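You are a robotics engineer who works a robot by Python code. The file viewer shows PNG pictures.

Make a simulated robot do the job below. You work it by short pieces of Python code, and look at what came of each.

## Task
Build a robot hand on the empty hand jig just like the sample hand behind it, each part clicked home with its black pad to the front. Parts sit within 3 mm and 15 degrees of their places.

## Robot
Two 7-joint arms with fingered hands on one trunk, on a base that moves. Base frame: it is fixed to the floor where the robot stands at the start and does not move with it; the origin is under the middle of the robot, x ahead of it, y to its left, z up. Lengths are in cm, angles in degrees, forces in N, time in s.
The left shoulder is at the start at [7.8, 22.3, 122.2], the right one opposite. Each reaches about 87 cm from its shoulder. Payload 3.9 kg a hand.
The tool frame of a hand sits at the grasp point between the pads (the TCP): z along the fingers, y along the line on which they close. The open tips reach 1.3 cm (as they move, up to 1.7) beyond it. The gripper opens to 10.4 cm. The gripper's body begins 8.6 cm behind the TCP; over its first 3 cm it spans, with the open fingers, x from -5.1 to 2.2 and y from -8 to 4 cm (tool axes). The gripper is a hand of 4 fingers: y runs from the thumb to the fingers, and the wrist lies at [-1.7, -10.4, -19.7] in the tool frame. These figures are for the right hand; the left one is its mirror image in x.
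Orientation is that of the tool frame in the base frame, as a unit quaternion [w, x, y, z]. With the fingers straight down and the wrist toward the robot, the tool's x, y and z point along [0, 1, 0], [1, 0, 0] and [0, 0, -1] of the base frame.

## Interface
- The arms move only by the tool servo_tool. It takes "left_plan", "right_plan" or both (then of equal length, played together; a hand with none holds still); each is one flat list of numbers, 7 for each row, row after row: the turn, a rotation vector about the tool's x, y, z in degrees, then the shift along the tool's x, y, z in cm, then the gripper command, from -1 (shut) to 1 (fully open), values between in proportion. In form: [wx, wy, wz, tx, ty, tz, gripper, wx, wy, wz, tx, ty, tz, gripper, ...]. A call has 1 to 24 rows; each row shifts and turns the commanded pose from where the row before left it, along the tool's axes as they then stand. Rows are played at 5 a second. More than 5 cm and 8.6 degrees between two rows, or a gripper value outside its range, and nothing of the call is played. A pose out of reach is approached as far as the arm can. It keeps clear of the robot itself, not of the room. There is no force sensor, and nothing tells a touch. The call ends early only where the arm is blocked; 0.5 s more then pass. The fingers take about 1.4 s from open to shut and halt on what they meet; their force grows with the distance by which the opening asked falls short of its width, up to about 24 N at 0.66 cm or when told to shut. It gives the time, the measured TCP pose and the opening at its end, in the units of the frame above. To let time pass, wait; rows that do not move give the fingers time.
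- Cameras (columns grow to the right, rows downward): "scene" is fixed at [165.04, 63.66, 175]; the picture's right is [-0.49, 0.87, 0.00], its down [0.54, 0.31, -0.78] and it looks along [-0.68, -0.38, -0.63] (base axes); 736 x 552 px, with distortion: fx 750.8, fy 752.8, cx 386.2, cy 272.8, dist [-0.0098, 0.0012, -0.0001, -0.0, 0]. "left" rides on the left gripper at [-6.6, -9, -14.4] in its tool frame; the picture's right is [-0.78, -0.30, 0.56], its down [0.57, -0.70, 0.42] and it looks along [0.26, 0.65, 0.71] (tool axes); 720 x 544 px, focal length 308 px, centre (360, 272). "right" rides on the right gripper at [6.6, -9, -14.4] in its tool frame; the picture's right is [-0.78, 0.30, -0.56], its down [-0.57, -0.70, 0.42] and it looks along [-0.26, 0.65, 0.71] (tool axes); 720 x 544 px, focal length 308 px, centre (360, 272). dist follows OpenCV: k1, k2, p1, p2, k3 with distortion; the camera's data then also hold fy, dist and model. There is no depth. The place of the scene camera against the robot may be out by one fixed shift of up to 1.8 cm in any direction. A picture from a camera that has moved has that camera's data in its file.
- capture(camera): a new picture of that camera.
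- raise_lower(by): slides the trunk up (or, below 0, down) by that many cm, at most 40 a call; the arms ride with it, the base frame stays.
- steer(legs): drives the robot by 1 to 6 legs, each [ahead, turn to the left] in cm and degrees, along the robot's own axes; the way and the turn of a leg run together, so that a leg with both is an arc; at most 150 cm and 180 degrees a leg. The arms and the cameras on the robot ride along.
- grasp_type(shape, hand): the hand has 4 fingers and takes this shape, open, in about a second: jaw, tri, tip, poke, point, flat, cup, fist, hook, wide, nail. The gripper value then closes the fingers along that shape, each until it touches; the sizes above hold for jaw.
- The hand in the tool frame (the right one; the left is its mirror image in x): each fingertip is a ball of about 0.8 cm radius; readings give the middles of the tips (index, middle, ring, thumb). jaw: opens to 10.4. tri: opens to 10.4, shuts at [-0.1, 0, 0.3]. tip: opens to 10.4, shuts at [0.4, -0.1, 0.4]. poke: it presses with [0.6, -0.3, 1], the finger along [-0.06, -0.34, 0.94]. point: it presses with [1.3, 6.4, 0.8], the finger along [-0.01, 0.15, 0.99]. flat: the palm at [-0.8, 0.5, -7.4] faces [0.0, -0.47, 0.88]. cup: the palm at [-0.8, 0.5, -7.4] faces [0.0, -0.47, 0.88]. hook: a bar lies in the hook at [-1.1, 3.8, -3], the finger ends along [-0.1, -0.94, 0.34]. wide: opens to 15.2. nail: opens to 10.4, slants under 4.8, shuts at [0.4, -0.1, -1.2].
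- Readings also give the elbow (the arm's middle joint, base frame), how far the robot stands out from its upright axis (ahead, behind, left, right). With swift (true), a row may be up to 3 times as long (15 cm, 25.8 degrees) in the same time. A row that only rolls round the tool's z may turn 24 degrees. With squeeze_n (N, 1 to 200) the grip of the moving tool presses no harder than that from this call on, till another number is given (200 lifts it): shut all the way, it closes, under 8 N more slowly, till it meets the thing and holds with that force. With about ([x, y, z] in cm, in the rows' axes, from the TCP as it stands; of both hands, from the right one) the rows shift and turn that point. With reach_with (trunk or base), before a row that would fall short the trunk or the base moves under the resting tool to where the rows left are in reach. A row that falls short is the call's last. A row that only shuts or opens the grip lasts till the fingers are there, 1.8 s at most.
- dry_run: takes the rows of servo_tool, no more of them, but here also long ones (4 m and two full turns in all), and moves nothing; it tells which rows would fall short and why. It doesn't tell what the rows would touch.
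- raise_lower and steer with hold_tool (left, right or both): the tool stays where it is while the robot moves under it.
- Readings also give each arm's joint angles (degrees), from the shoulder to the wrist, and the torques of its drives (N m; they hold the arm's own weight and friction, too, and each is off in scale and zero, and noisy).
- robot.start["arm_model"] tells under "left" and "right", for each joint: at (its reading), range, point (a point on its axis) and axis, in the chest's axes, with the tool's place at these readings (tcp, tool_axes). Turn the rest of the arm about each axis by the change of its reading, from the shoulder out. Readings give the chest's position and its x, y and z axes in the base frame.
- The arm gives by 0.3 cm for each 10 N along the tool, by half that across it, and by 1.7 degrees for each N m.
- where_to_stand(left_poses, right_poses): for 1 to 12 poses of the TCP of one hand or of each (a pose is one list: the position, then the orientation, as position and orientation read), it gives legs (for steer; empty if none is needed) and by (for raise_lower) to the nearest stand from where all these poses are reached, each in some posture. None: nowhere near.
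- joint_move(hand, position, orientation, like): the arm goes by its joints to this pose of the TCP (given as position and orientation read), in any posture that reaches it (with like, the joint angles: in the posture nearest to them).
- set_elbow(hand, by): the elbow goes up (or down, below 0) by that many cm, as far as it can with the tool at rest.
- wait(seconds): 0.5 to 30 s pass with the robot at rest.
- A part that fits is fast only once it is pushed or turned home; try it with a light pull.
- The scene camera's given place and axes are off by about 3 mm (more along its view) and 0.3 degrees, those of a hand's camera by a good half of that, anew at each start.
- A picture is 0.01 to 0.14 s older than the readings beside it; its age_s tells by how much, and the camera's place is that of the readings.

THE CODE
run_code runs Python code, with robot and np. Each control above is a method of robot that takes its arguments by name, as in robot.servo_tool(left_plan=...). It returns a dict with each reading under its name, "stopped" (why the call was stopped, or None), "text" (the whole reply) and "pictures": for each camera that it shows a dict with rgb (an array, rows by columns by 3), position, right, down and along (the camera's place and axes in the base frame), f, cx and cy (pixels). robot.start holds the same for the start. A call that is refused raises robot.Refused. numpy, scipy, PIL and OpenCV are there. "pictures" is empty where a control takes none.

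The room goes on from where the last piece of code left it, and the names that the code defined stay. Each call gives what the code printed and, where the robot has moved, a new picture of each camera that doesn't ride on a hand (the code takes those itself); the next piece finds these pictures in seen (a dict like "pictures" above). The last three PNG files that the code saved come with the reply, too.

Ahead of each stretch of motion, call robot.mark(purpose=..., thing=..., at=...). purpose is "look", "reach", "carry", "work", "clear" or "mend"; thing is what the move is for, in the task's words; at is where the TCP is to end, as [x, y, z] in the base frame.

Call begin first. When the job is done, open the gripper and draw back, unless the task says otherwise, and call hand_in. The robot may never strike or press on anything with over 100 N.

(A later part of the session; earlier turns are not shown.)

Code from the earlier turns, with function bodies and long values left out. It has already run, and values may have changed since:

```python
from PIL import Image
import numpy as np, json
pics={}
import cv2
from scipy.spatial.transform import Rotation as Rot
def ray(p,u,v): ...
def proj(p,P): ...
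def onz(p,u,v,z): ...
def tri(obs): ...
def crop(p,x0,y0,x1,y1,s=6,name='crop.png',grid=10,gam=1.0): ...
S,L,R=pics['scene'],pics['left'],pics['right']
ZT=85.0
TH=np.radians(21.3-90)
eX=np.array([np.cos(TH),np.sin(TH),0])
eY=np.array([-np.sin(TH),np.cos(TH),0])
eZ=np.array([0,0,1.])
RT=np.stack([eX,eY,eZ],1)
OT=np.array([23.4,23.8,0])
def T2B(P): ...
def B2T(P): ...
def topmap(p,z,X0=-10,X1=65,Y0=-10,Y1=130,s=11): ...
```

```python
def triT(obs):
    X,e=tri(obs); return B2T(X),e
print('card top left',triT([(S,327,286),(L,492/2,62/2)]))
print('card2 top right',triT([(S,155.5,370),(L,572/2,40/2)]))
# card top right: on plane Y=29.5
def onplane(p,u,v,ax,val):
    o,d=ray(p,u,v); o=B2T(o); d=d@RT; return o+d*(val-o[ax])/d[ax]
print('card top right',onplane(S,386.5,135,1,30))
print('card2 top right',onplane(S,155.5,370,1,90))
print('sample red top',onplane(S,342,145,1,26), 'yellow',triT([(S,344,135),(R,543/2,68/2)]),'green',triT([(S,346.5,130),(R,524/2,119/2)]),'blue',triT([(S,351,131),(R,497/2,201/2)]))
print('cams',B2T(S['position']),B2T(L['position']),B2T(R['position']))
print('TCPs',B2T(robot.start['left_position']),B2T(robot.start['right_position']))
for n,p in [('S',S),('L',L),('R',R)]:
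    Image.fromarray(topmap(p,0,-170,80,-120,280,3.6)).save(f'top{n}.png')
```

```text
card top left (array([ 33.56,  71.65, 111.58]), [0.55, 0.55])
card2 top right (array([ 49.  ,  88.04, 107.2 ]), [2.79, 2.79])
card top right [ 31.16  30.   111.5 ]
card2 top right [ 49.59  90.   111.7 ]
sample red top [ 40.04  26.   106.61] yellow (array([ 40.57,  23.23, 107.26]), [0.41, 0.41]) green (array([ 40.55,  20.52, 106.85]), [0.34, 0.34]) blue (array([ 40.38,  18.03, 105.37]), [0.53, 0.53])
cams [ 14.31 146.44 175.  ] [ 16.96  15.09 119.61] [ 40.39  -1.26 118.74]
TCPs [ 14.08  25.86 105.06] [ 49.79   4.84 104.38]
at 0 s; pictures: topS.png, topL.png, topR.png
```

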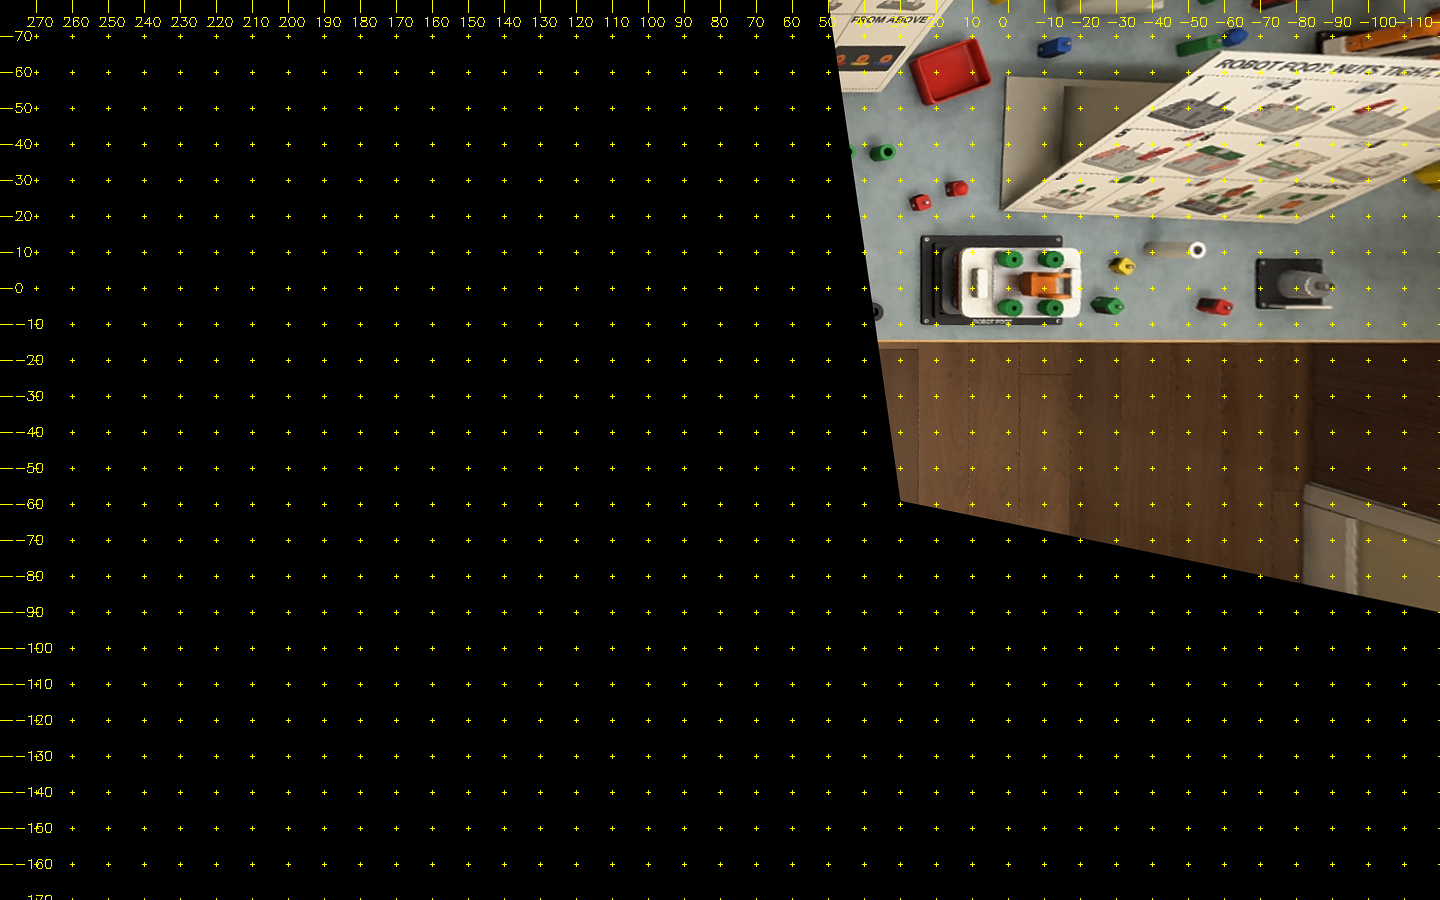

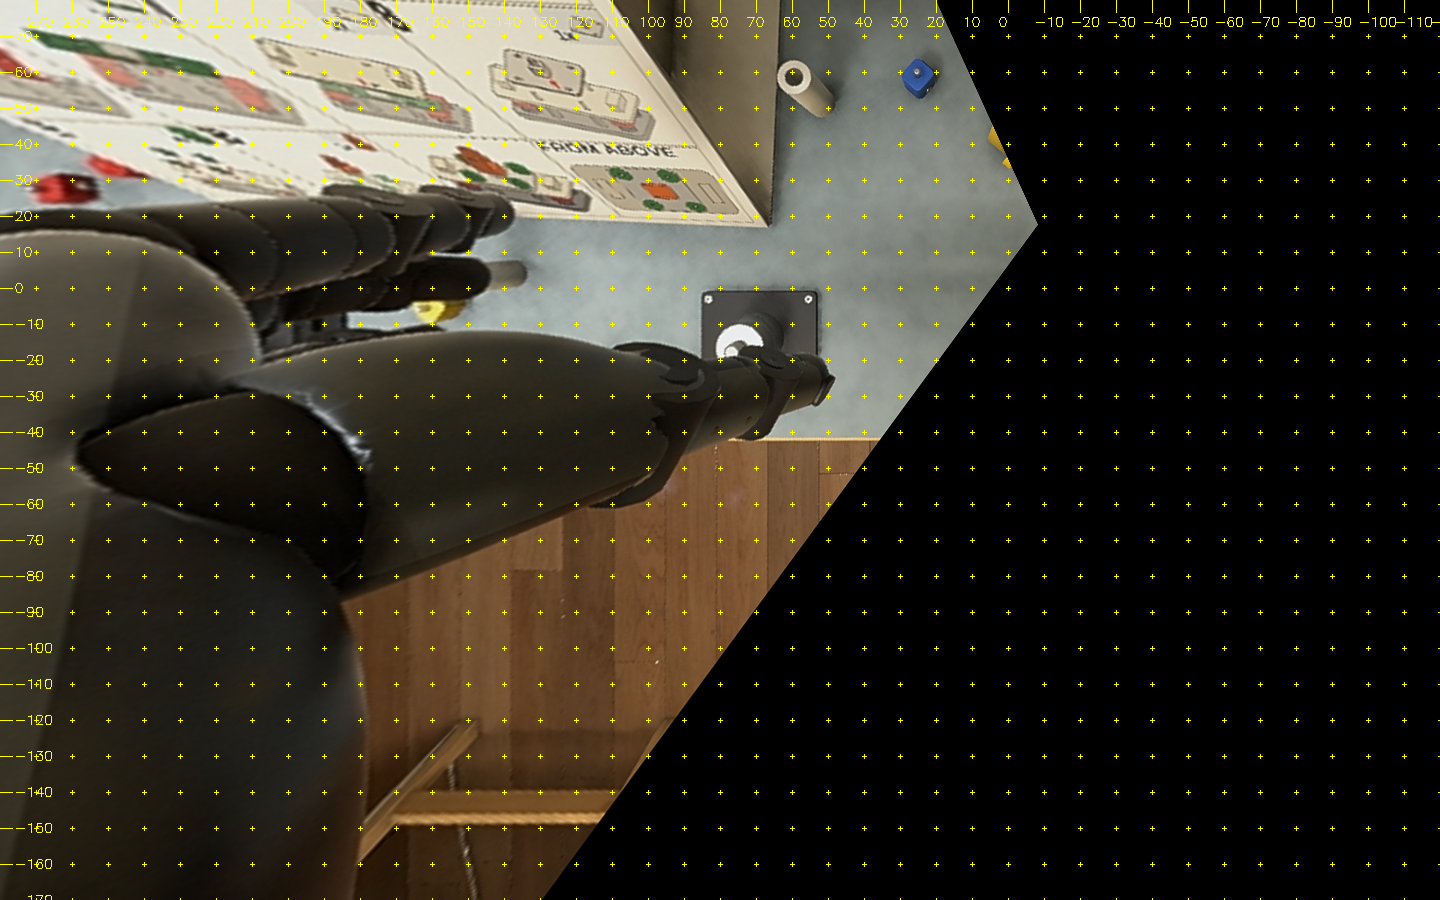

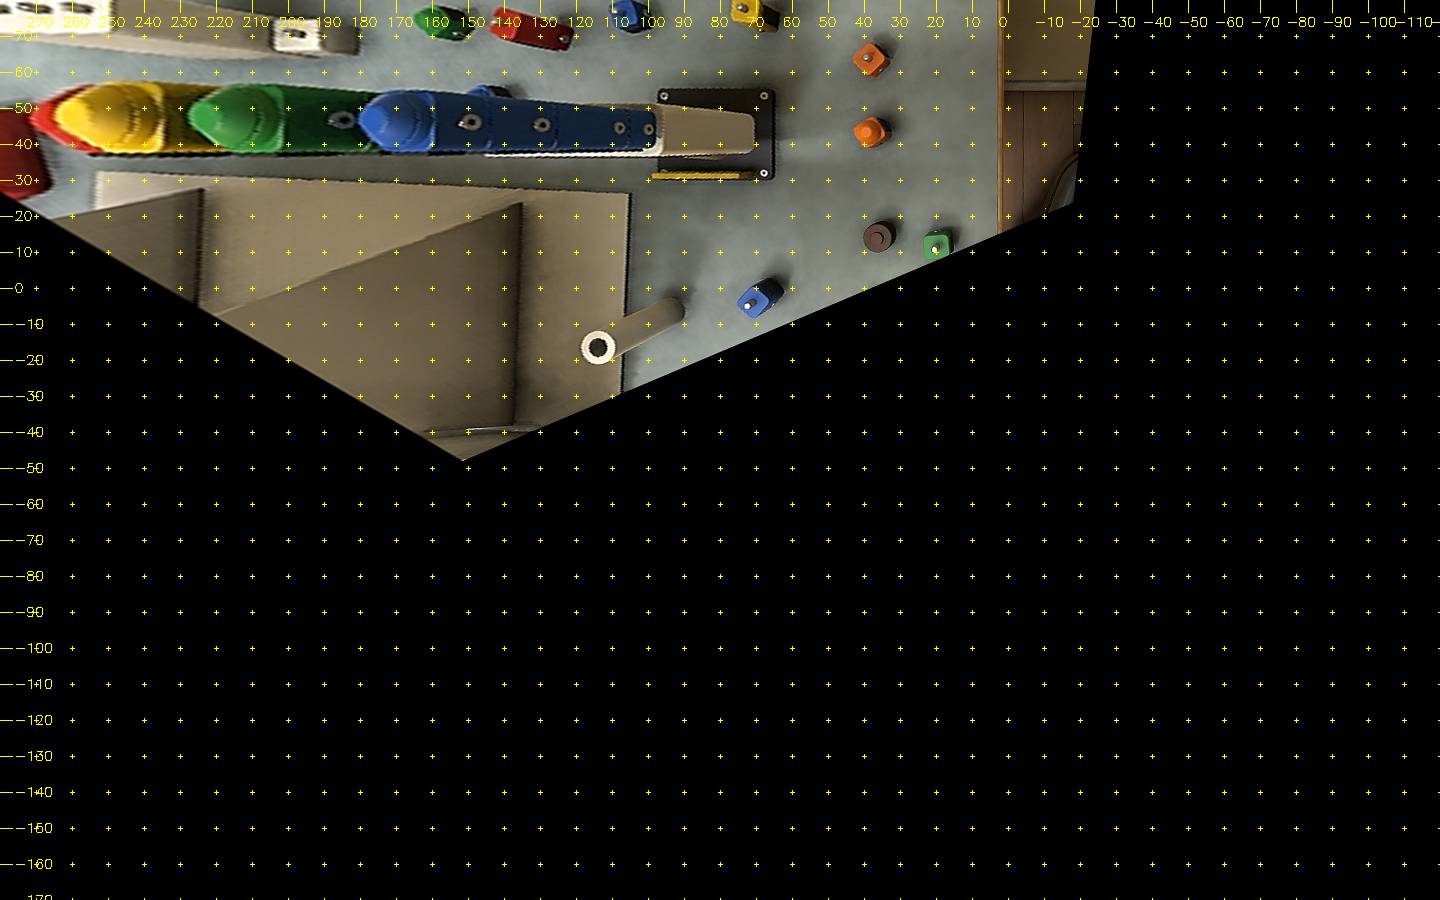

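```python
def montage(items,name,s=8,cols=5,h=22):
    tiles=[]
    for it in items:
        lab,p,u,v=it[:4]; hh=it[4] if len(it)>4 else h
        N=2*h*s; k=N/(2*hh)
        M=np.array([[1/k,0,u-hh+.5/k-.5],[0,1/k,v-hh+.5/k-.5]])
        t=cv2.warpAffine(p['rgb'],M,(N,N),flags=cv2.INTER_CUBIC|cv2.WARP_INVERSE_MAP)
        t=(255*(t/255.)**.75).astype(np.uint8)
        cv2.putText(t,lab,(4,16),0,.55,(255,255,255),1); tiles.append(t)
    while len(tiles)%cols: tiles.append(np.zeros_like(tiles[0]))
    im=np.vstack([np.hstack(tiles[i:i+cols]) for i in range(0,len(tiles),cols)])
    Image.fromarray(im).save(name)
montage([('Y1',S,234,402),('B1',S,294,378),('G1',S,320,296),('B3',S,319,279),('G3',S,283,287),('R1',S,297,257),('B0',S,298,241),('Y2',S,309,211),('O0',S,333,193),('Y3',S,489,192),('O1',S,517,189),('Y0',S,489,355),('R2',S,524,307),('G2',S,523,368),('R3',S,407,462),('R0',S,416,493)],'a.png',s=10,cols=4,h=18)
montage([('G3',R,294,142),('R1',R,286,170),('B0',R,286,211),('Y2',R,278,270),('O0',R,234,334),('O3',R,174,324),('G0',R,22,365),('B2',R,44,204),('B3',R,255,139),('palm',R,304,73,50),('G3 L',L,530,101),('B3 L',L,525,140),('G1 L',L,478,136),('B2 L',L,654,319),('R0R3 L',L,288,191),('Y0 L',L,315,280)],'b.png',s=7,cols=4,h=26)
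crop(R,170,10,340,280,5,'c.png',gam=.75)
```

```text
at 0 s; pictures: a.png, b.png, c.png
```

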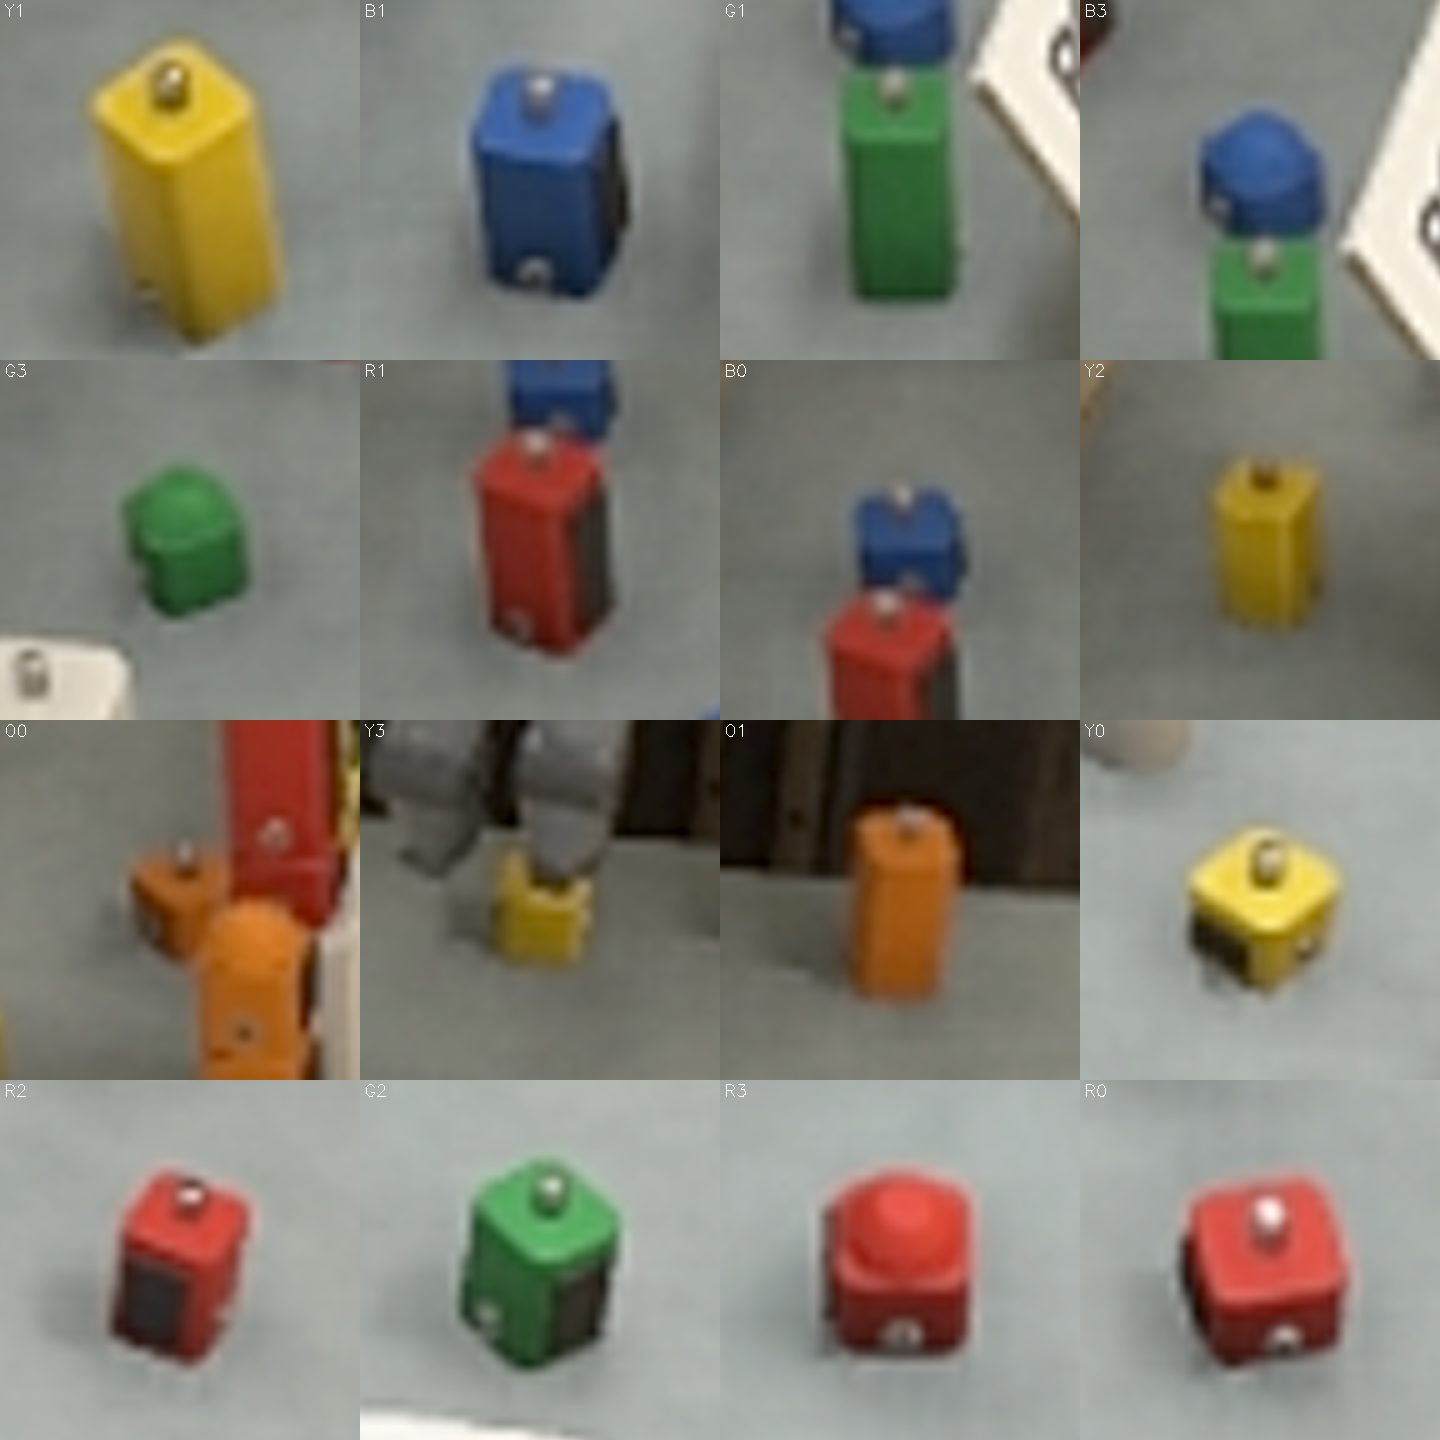

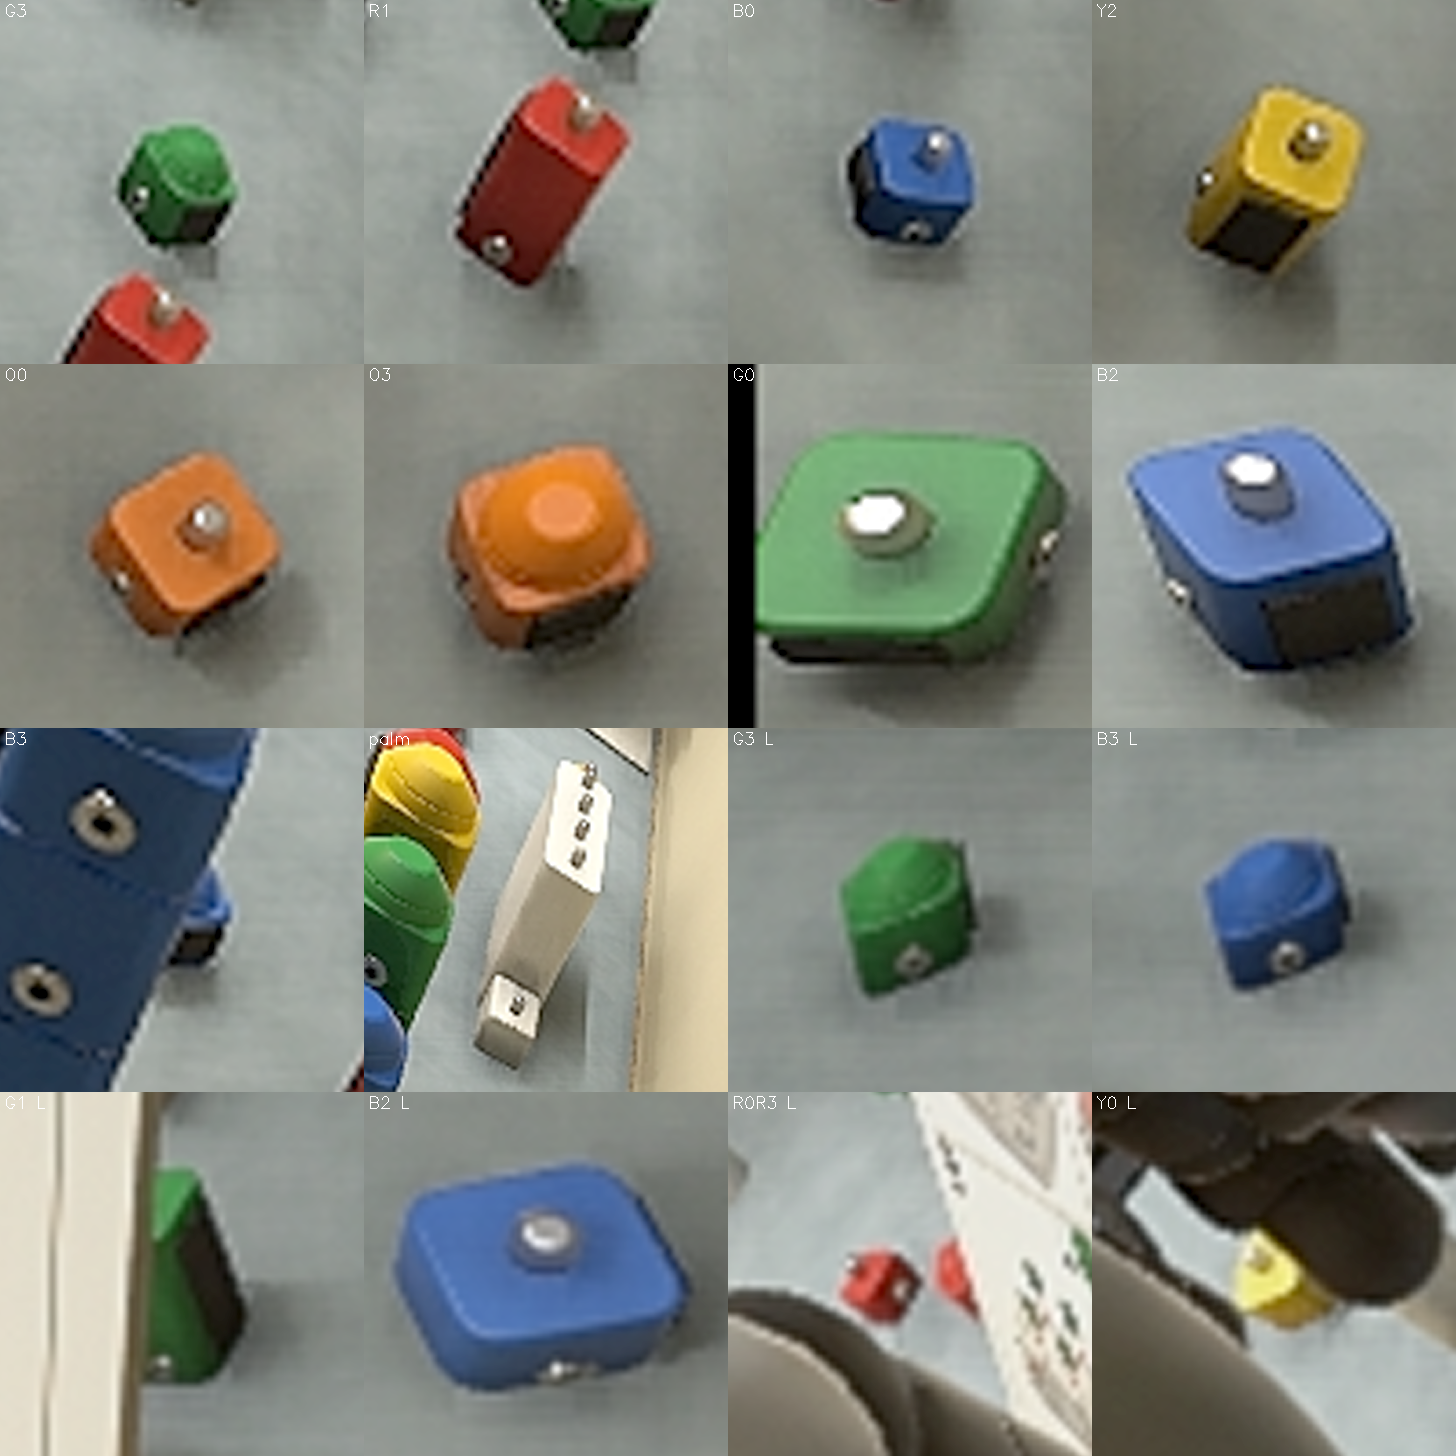

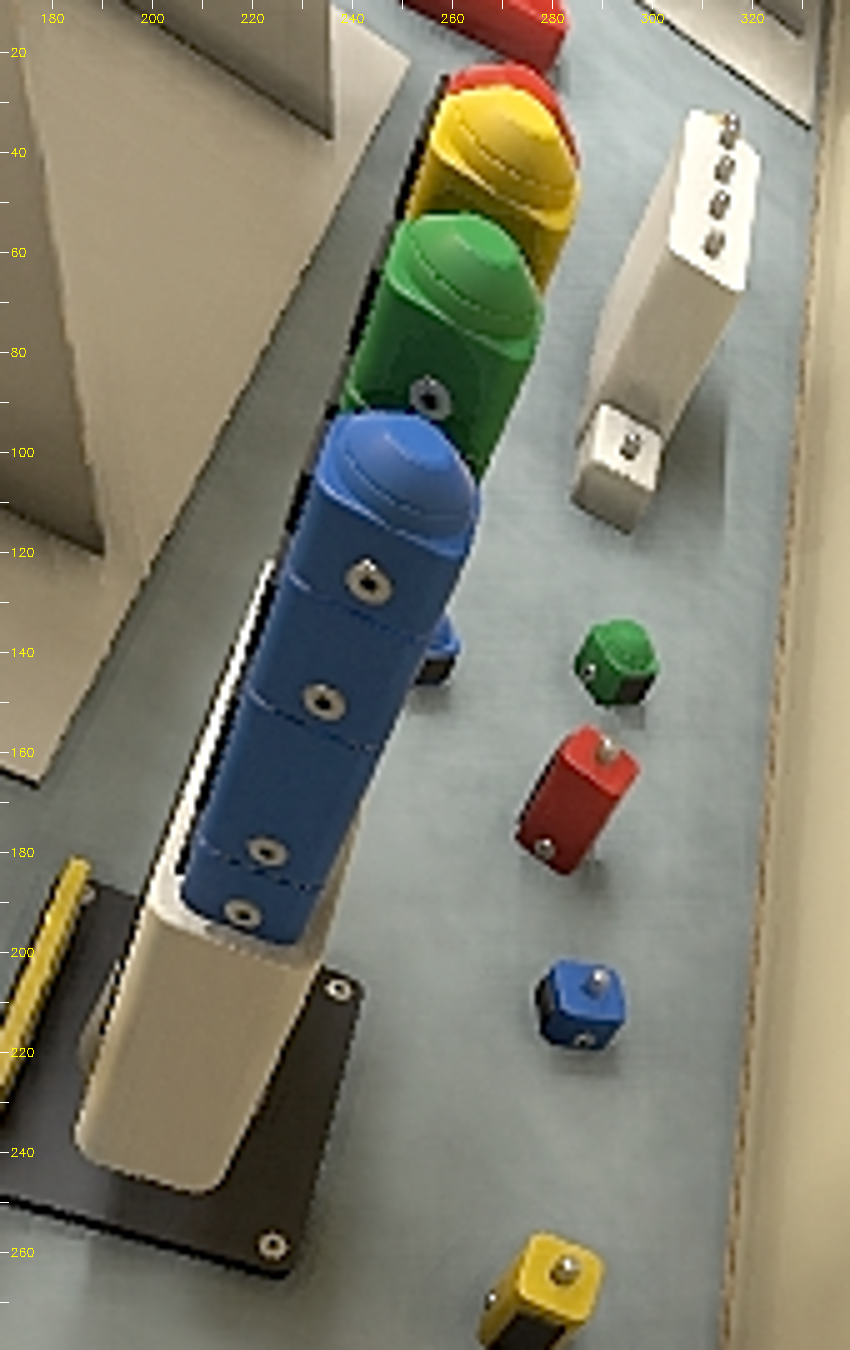

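```python
def rect(p,o,a,b,ra,rb,s=50,gam=.75,step=1):
    # plane o + a*i + b*j (T frame); picture right = a, up = b ; ra, rb ranges
    A=np.arange(ra[0],ra[1],np.sign(ra[1]-ra[0])/s); B=np.arange(rb[1],rb[0],-np.sign(rb[1]-rb[0])/s)
    AA,BB=np.meshgrid(A,B)
    P=T2B(np.array(o,float)+AA[...,None]*np.array(a,float)+BB[...,None]*np.array(b,float))
    uv=proj(p,P).astype(np.float32)
    im=cv2.remap(p['rgb'],uv[...,0],uv[...,1],cv2.INTER_CUBIC)
    im=(255*(im/255.)**gam).astype(np.uint8)
    for i in range(int(np.ceil(min(ra))),int(np.floor(max(ra)))+1,step):
        x=int(round(abs(i-ra[0])*s)); cv2.line(im,(x,0),(x,8),(255,255,255),1); cv2.putText(im,str(i),(x-8,20),0,.4,(255,255,255),1)
        for j in range(int(np.ceil(min(rb))),int(np.floor(max(rb)))+1,step):
            y=int(round(abs(rb[1]-j)*s)); cv2.drawMarker(im,(x,y),(255,255,255),cv2.MARKER_CROSS,4,1)
    for j in range(int(np.ceil(min(rb))),int(np.floor(max(rb)))+1,step):
        y=int(round(abs(rb[1]-j)*s)); cv2.putText(im,str(j),(2,y+4),0,.4,(255,255,255),1)
    return im
def hcat(ims):
    h=max(i.shape[0] for i in ims); return np.hstack([np.pad(i,((0,h-i.shape[0]),(0,4),(0,0))) for i in ims])
def vcat(ims):
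    w=max(i.shape[1] for i in ims); return np.vstack([np.pad(i,((0,4),(0,w-i.shape[1]),(0,0))) for i in ims])
def save(im,n): Image.fromarray(im).save(n)
for n,uv in [('fl',(613,204)),('fr',(717,231))]: print(n,onplane(L,*uv,2,85.45))
for n,uv in [('fl',(187,188)),('fr',(165,242)),('bl',(237.5,207.3)),('br',(224,258.7))]: print(n,onplane(R,*uv,2,85.45))
for n,uv in [('bl',(398.5,356.5)),('br',(447.3,404))]: print('jig',n,onplane(L,*uv,2,85.45))
save(hcat([rect(L,[39.5,0,0],[0,1,0],[0,0,1],(32,17),(85,109),45),rect(R,[0,17.0,0],[1,0,0],[0,0,1],(44,37),(85,109),45),rect(S,[0,27.2,0],[1,0,0],[0,0,1],(44,37),(85,109),45)]),'a.png')
save(hcat([rect(p,[0,0,87.2],[0,1,0],[1,0,0],(21,15),(25.5,31.5),100) for p in (L,R)]),'b.png')
```

```text
fl [38.16 25.95 85.45]
fr [38.11 18.12 85.45]
fl [38.19 26.   85.45]
fr [38.11 18.08 85.45]
bl [44.07 25.93 85.45]
br [44.06 18.11 85.45]
jig bl [11.26 34.52 85.45]
jig br [11.31 26.59 85.45]
at 0 s; pictures: a.png, b.png
```

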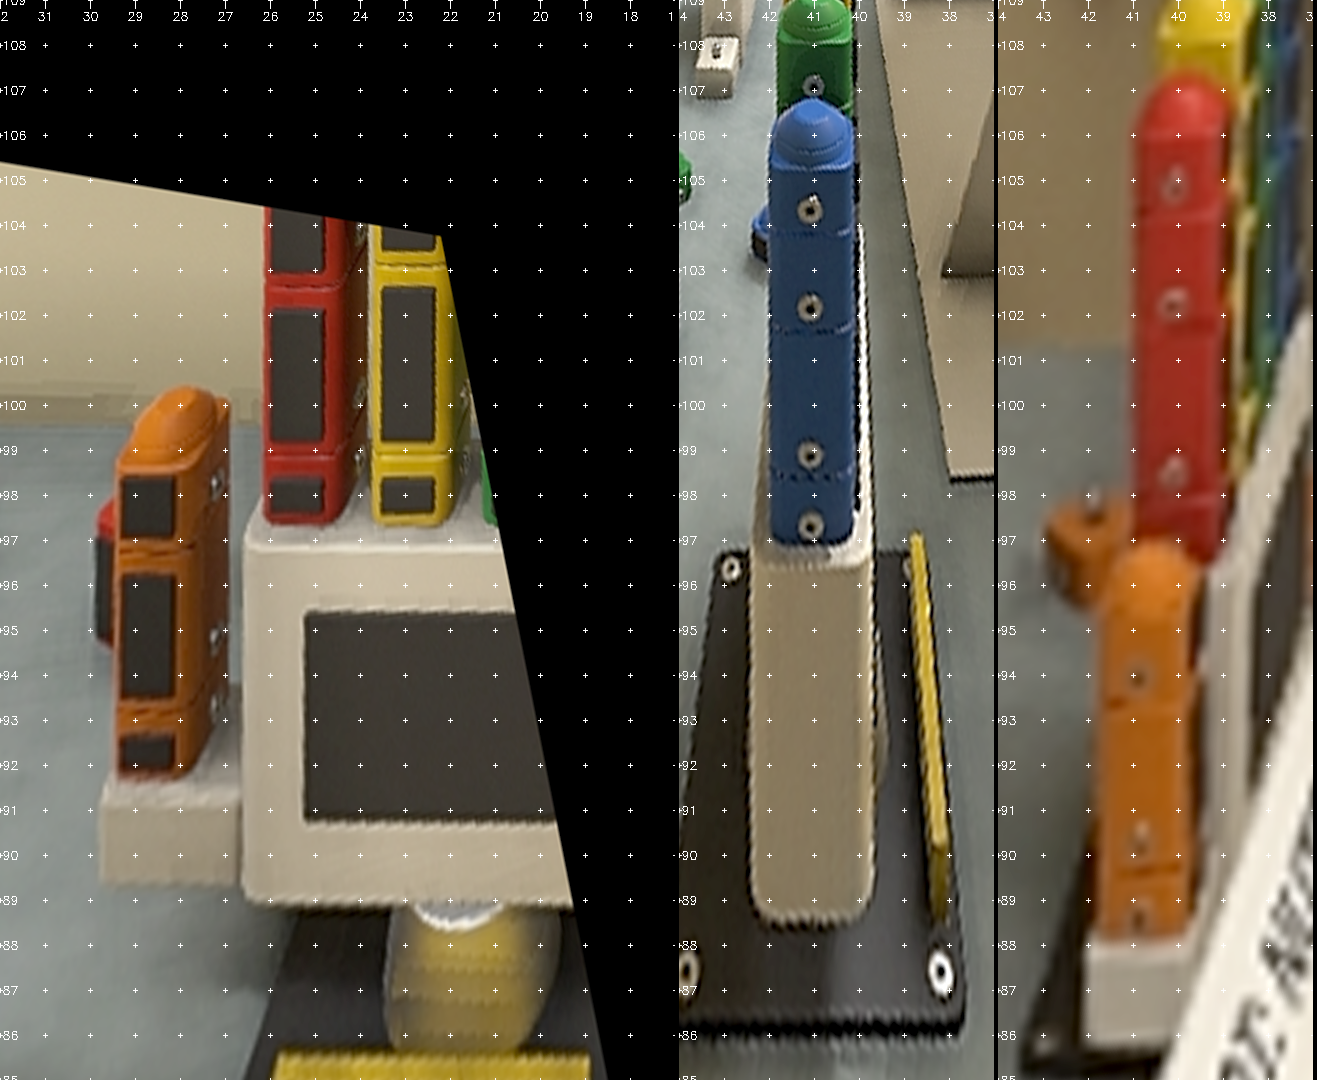

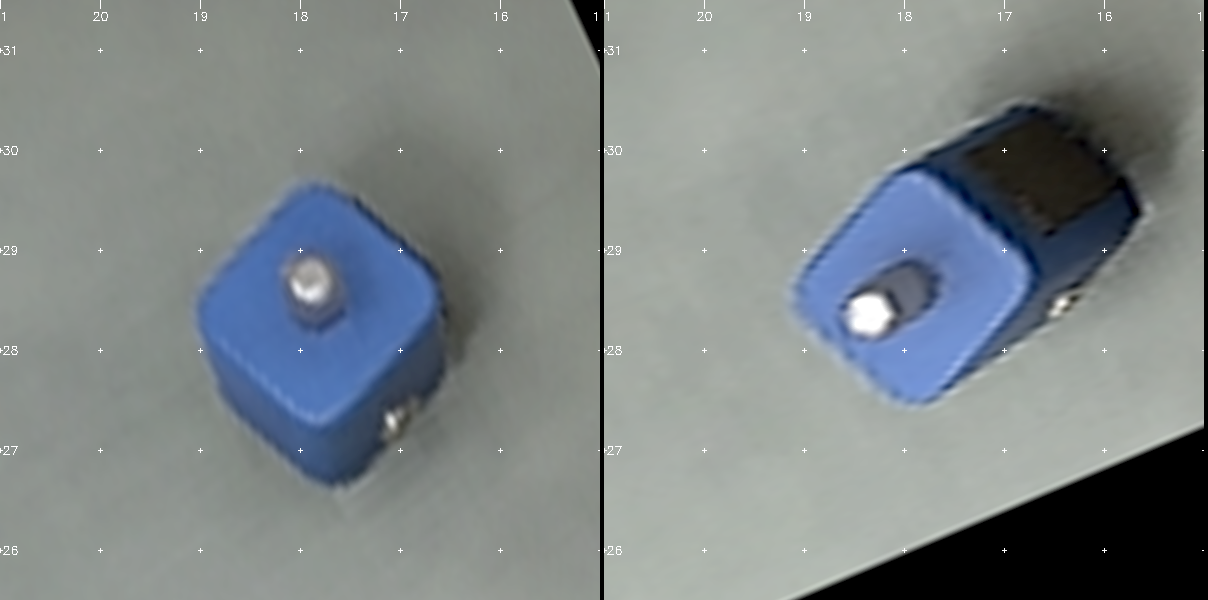

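```python
for z in (5,15,25,35):
    print(z,[onz(R,u/2,v/2,z)[:2].round(1) for u,v in [(0,995),(60,1018),(120,1045),(145,1070),(152,1087)]])
crop(R,0,430,220,544,6,'a.png',gam=.55)
crop(S,400,0,640,200,6,'b.png',gam=.5)
crop(S,270,0,440,140,8,'c.png',gam=.6)
def Rq(q): return Rot.from_quat([q[1],q[2],q[3],q[0]]).as_matrix()
def qR(M):
    q=Rot.from_matrix(M).as_quat(); return [float(q[3]),float(q[0]),float(q[1]),float(q[2])]
def toolR(az,tilt=0,lean=0):
    # T-frame: tool y points to azimuth az, z down; tilt about tool x (+ brings the wrist over the TCP); lean about tool y
    a=np.radians(az); y=np.array([np.cos(a),np.sin(a),0]); z=np.array([0,0,-1.]); x=np.cross(y,z)
    M=np.stack([x,y,z],1)
    return M@Rot.from_euler('y',lean,degrees=True).as_matrix()@Rot.from_euler('x',tilt,degrees=True).as_matrix()
print(toolR(0,20)@np.array([-1.7,-10.4,-19.7]))
pose=lambda P,M: list(map(float,T2B(P)))+qR(RT@M)
print(robot.where_to_stand(right_poses=[pose([49.5,57,92],toolR(0))]))
```

```text
5 [array([22.6,  0.7]), array([22.4, -5.6]), array([ 22. , -12.6]), array([ 20.8, -16.5]), array([ 19.7, -18.2])]
15 [array([23.8, -0.6]), array([23.7, -6.4]), array([ 23.3, -12.7]), array([ 22.2, -16.3]), array([ 21.2, -17.9])]
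25 [array([25.1, -1.9]), array([25. , -7.2]), array([ 24.6, -12.9]), array([ 23.6, -16.1]), array([ 22.7, -17.5])]
35 [array([26.4, -3.2]), array([26.3, -7.9]), array([ 25.9, -13. ]), array([ 25. , -15.9]), array([ 24.2, -17.2])]
[-3.04 -1.7  22.07]
{'stopped': None, 'text': 'legs: [[0.0, 54.5], [64.52, 0.0], [0.0, -54.5]]\nby: 0.0', 'legs': [[0.0, 54.5], [64.52, 0.0], [0.0, -54.5]], 'by': 0.0, 'pictures': {}}
at 0 s; pictures: scene, a.png, b.png, c.png
```

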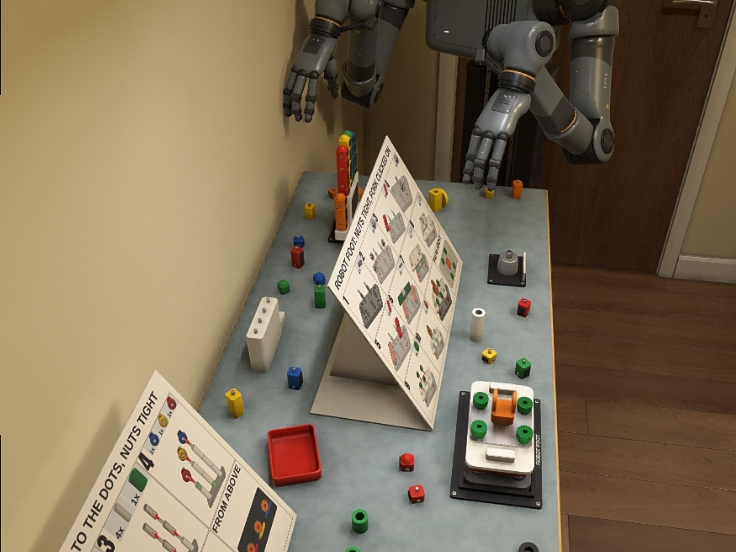

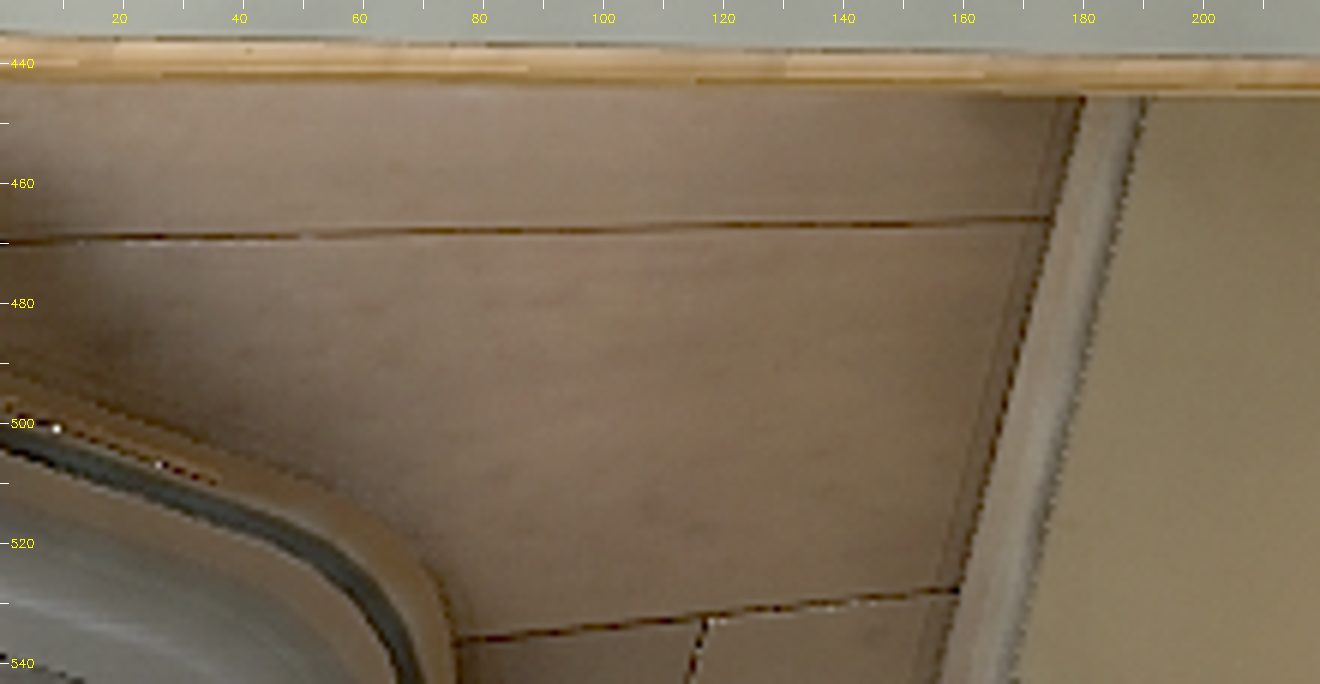

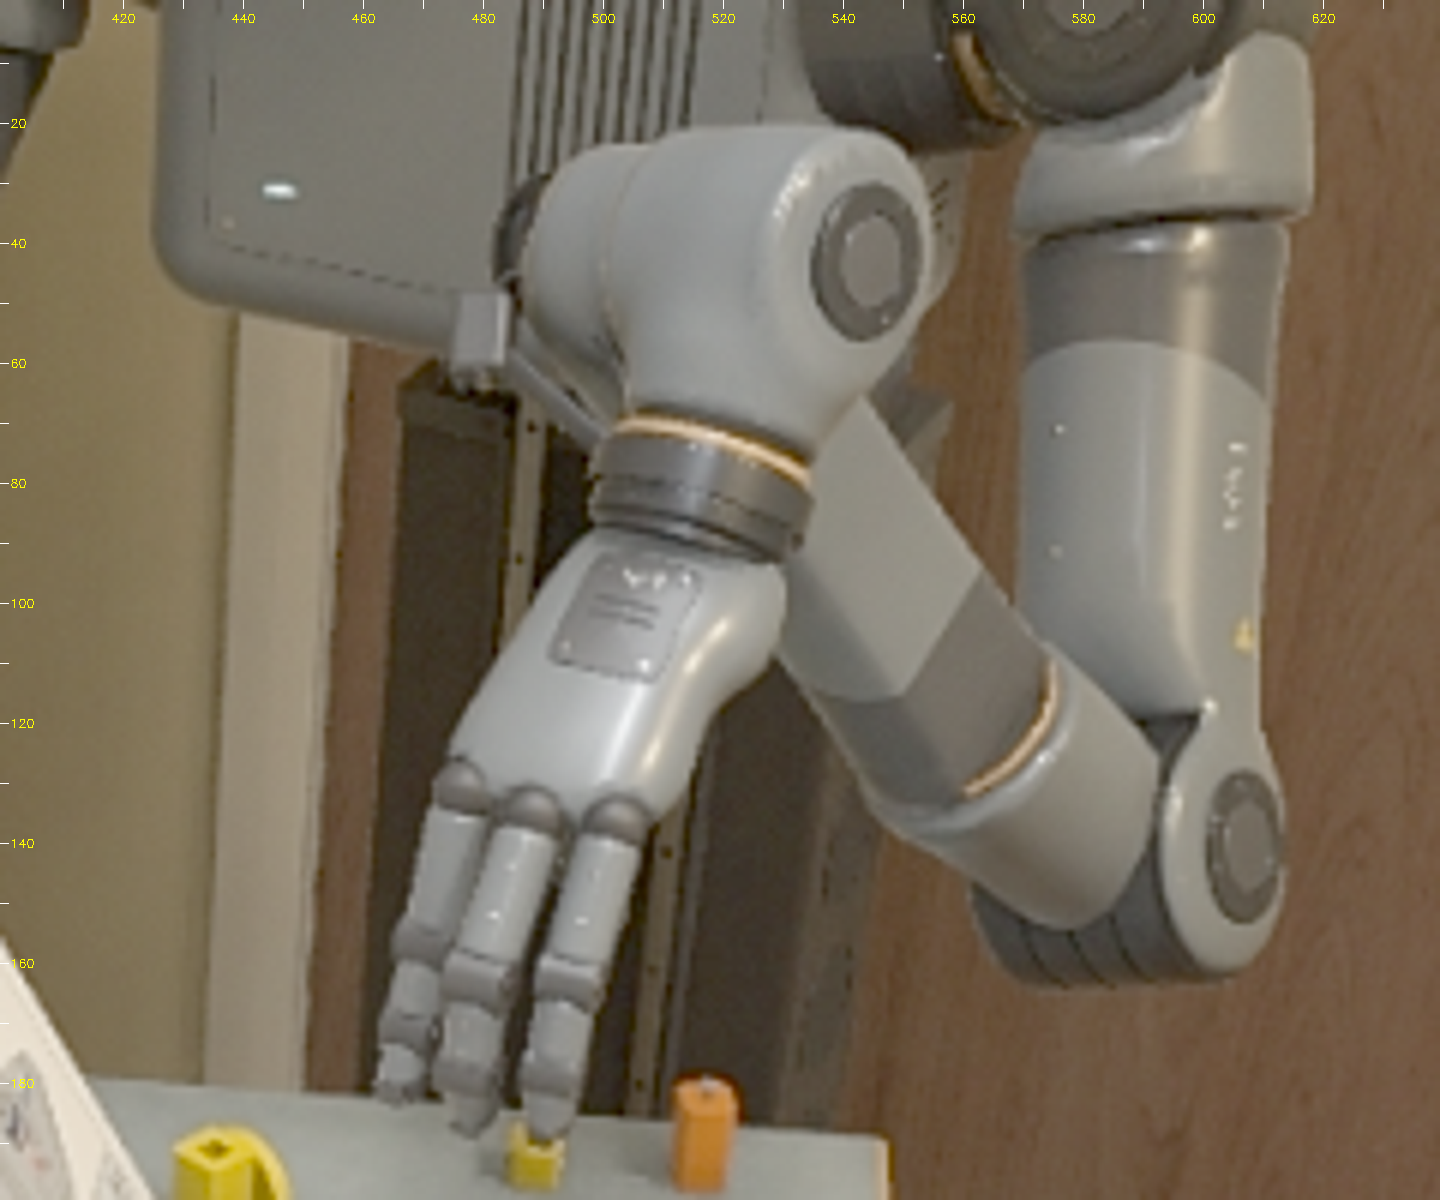

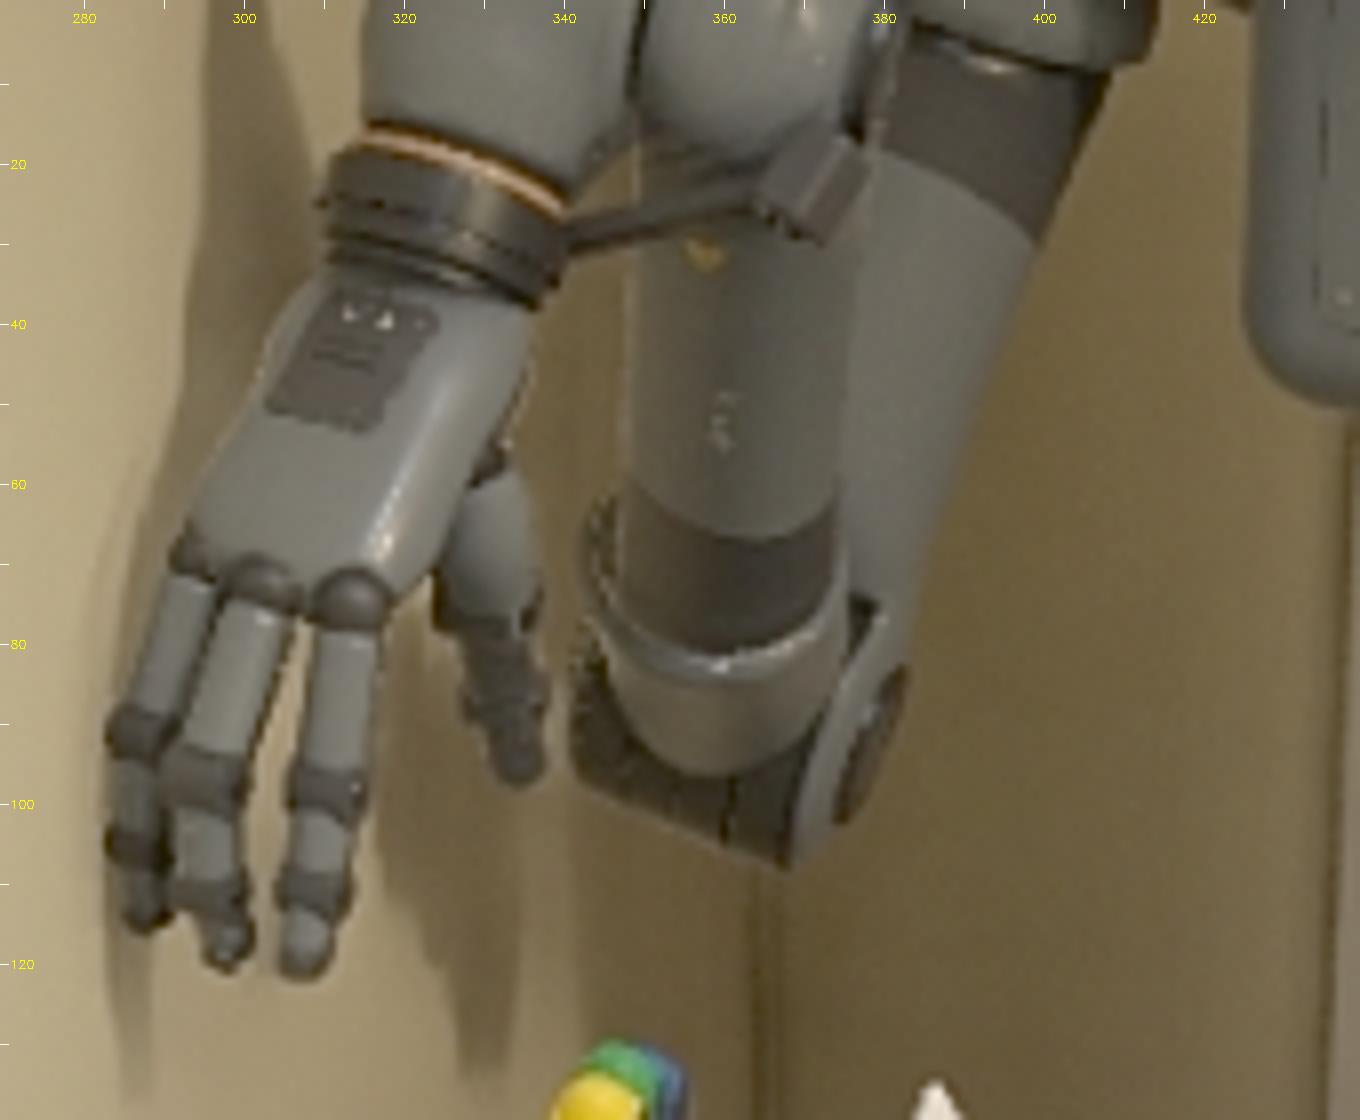

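```python
src=r'''
import numpy as np
from scipy.spatial.transform import Rotation as Rot
def rotm(a,t):
    K=np.array([[0,-a[2],a[1]],[a[2],0,-a[0]],[-a[1],a[0],0]]); return np.eye(3)+np.sin(t)*K+(1-np.cos(t))*K@K
class Arm:
    def __init__(s,m,side):
        s.q0=np.array(m['at']); s.rng=np.array(m['range']); s.P=np.array(m['point']); s.A=np.array(m['axis']); s.A/=np.linalg.norm(s.A,axis=1)[:,None]
        s.tcp=np.array(m['tcp']); s.M=Rot.from_matrix(np.array(m['tool_axes']).T).as_matrix(); s.side=side; s.m=1 if side=='right' else -1
        s.K=np.array([[[0,-a[2],a[1]],[a[2],0,-a[0]],[-a[1],a[0],0]] for a in s.A]); s.K2=s.K@s.K
    def fk(s,q):
        # q (...,7) -> tcp, R, joint points, axes (chest frame); batched
        q=np.asarray(q,float); t=np.radians(q-s.q0); sh=q.shape[:-1]
        R=np.broadcast_to(np.eye(3),sh+(3,3)); p=np.zeros(sh+(3,)); P=[];A=[]
        for i in range(7):
            pi=R@s.P[i]+p; P.append(pi); A.append(R@s.A[i])
            Ri=np.eye(3)+np.sin(t[...,i])[...,None,None]*s.K[i]+(1-np.cos(t[...,i]))[...,None,None]*s.K2[i]
            R=R@Ri; p=pi-R@s.P[i]
        return R@s.tcp+p,R@s.M,np.stack(P,-2),np.stack(A,-2)
    def ik(s,p,M,q,n=40,marg=2):
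        q=np.array(q,float); lo=s.rng[:,0]+marg; hi=s.rng[:,1]-marg
        for it in range(n):
            t,R,P,A=s.fk(q)
            E=M@np.swapaxes(R,-1,-2); er=Rot.from_matrix(E.reshape(-1,3,3)).as_rotvec().reshape(E.shape[:-1])
            e=np.concatenate([p-t,er*20],-1)
            if np.abs(e).max()<.01: break
            J=np.swapaxes(np.concatenate([np.cross(A,t[...,None,:]-P),A*20],-1),-1,-2)
            for k in range(2):
                dq=(np.swapaxes(J,-1,-2)@np.linalg.solve(J@np.swapaxes(J,-1,-2)+np.eye(6)*1.0,e[...,None]))[...,0]
                blk=((q<=lo)&(dq<0))|((q>=hi)&(dq>0))
                if not blk.any(): break
                J=J*(~blk)[...,None,:]
            dq=np.degrees(dq); mx=np.abs(dq).max(-1,keepdims=True); dq=dq*np.minimum(1,25/np.maximum(mx,1e-9))
            q=np.clip(q+dq,lo,hi)
        return q,np.linalg.norm(e,axis=-1)
def seg(a,b,r0,r1,n): return [(np.array(a,float)*(1-t)+np.array(b,float)*t,r0*(1-t)+r1*t) for t in np.linspace(0,1,n)]
HAND=seg([1.2,3,-8],[-1.7,-4.5,-12],1.6,3.0,5)+seg([-3.7,3,-8],[-1.7,-4.5,-12],1.6,3.0,5)+seg([-1.7,-4.3,-11.5],[-1.7,-9,-17.7],3.4,3.6,4)+seg([0,-3,-8],[0,-4,-3],2.1,1.2,4)+seg([6.8,-9.5,-15],[6.9,-10,-15.6],1.7,1.7,2)+seg([6,-9,-14.8],[0,-6,-13.5],.7,.7,4)+seg([1.2,3,-8],[1.2,4.5,-3.5],1.1,1,3)+seg([-3.7,3,-8],[-3.7,4.5,-3.5],1.1,1,3)
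HP=np.array([h[0] for h in HAND]); HR=np.array([h[1] for h in HAND])
def spheres(arm,q):
    t,R,P,A=arm.fk(q)
    hp=HP*np.array([arm.m,1,1])
    C=[t[...,None,:]+hp@np.swapaxes(R,-1,-2)]; r=list(HR)
    W=P[...,5,:];E=P[...,3,:];Sh=P[...,1,:]
    L=[W+A[...,5,:]*k for k in (-2.6,0,2.6)]; r+=[4.3]*3
    for k in np.linspace(.1,.9,11): L.append(W*(1-k)+E*k); r.append(4.6)
    L+=[E+A[...,3,:]*k for k in (-2,2)]; r+=[5.2]*2
    for k in np.linspace(.15,1,7): L.append(E*(1-k)+Sh*k); r.append(5.2)
    return np.concatenate(C+[np.stack(L,-2)],-2),np.array(r)
'''
open('kin.py','w').write(src); exec(src)
ARM={h:Arm(robot.start['arm_model'][h],h) for h in ('left','right')}
st=robot.start
im=cv2.resize((255*(S['rgb'][0:200,270:640]/255.)**.6).astype(np.uint8),None,fx=4,fy=4,interpolation=cv2.INTER_CUBIC)
off=np.array([0,0,0.])
for h in ARM:
    C,r=spheres(ARM[h],st[h+'_joint angles']); C=C@np.array(st['chest axes'])+st['chest position']
    for c,rr in zip(C,r):
        u=proj(S,c); d=(c-S['position'])@S['along']
        cv2.circle(im,(int((u[0]-270+.5)*4),int((u[1]+.5)*4)),int(rr*751/d*4),(0,255,0),1)
    for f in st[h+'_fingertips']:
        u=proj(S,np.array(st[h+'_position'])+Rq(st[h+'_orientation'])@f); cv2.circle(im,(int((u[0]-270+.5)*4),int((u[1]+.5)*4)),16,(255,0,0),1)
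save(im,'a.png')
```

```text
at 0 s; pictures: a.png
```

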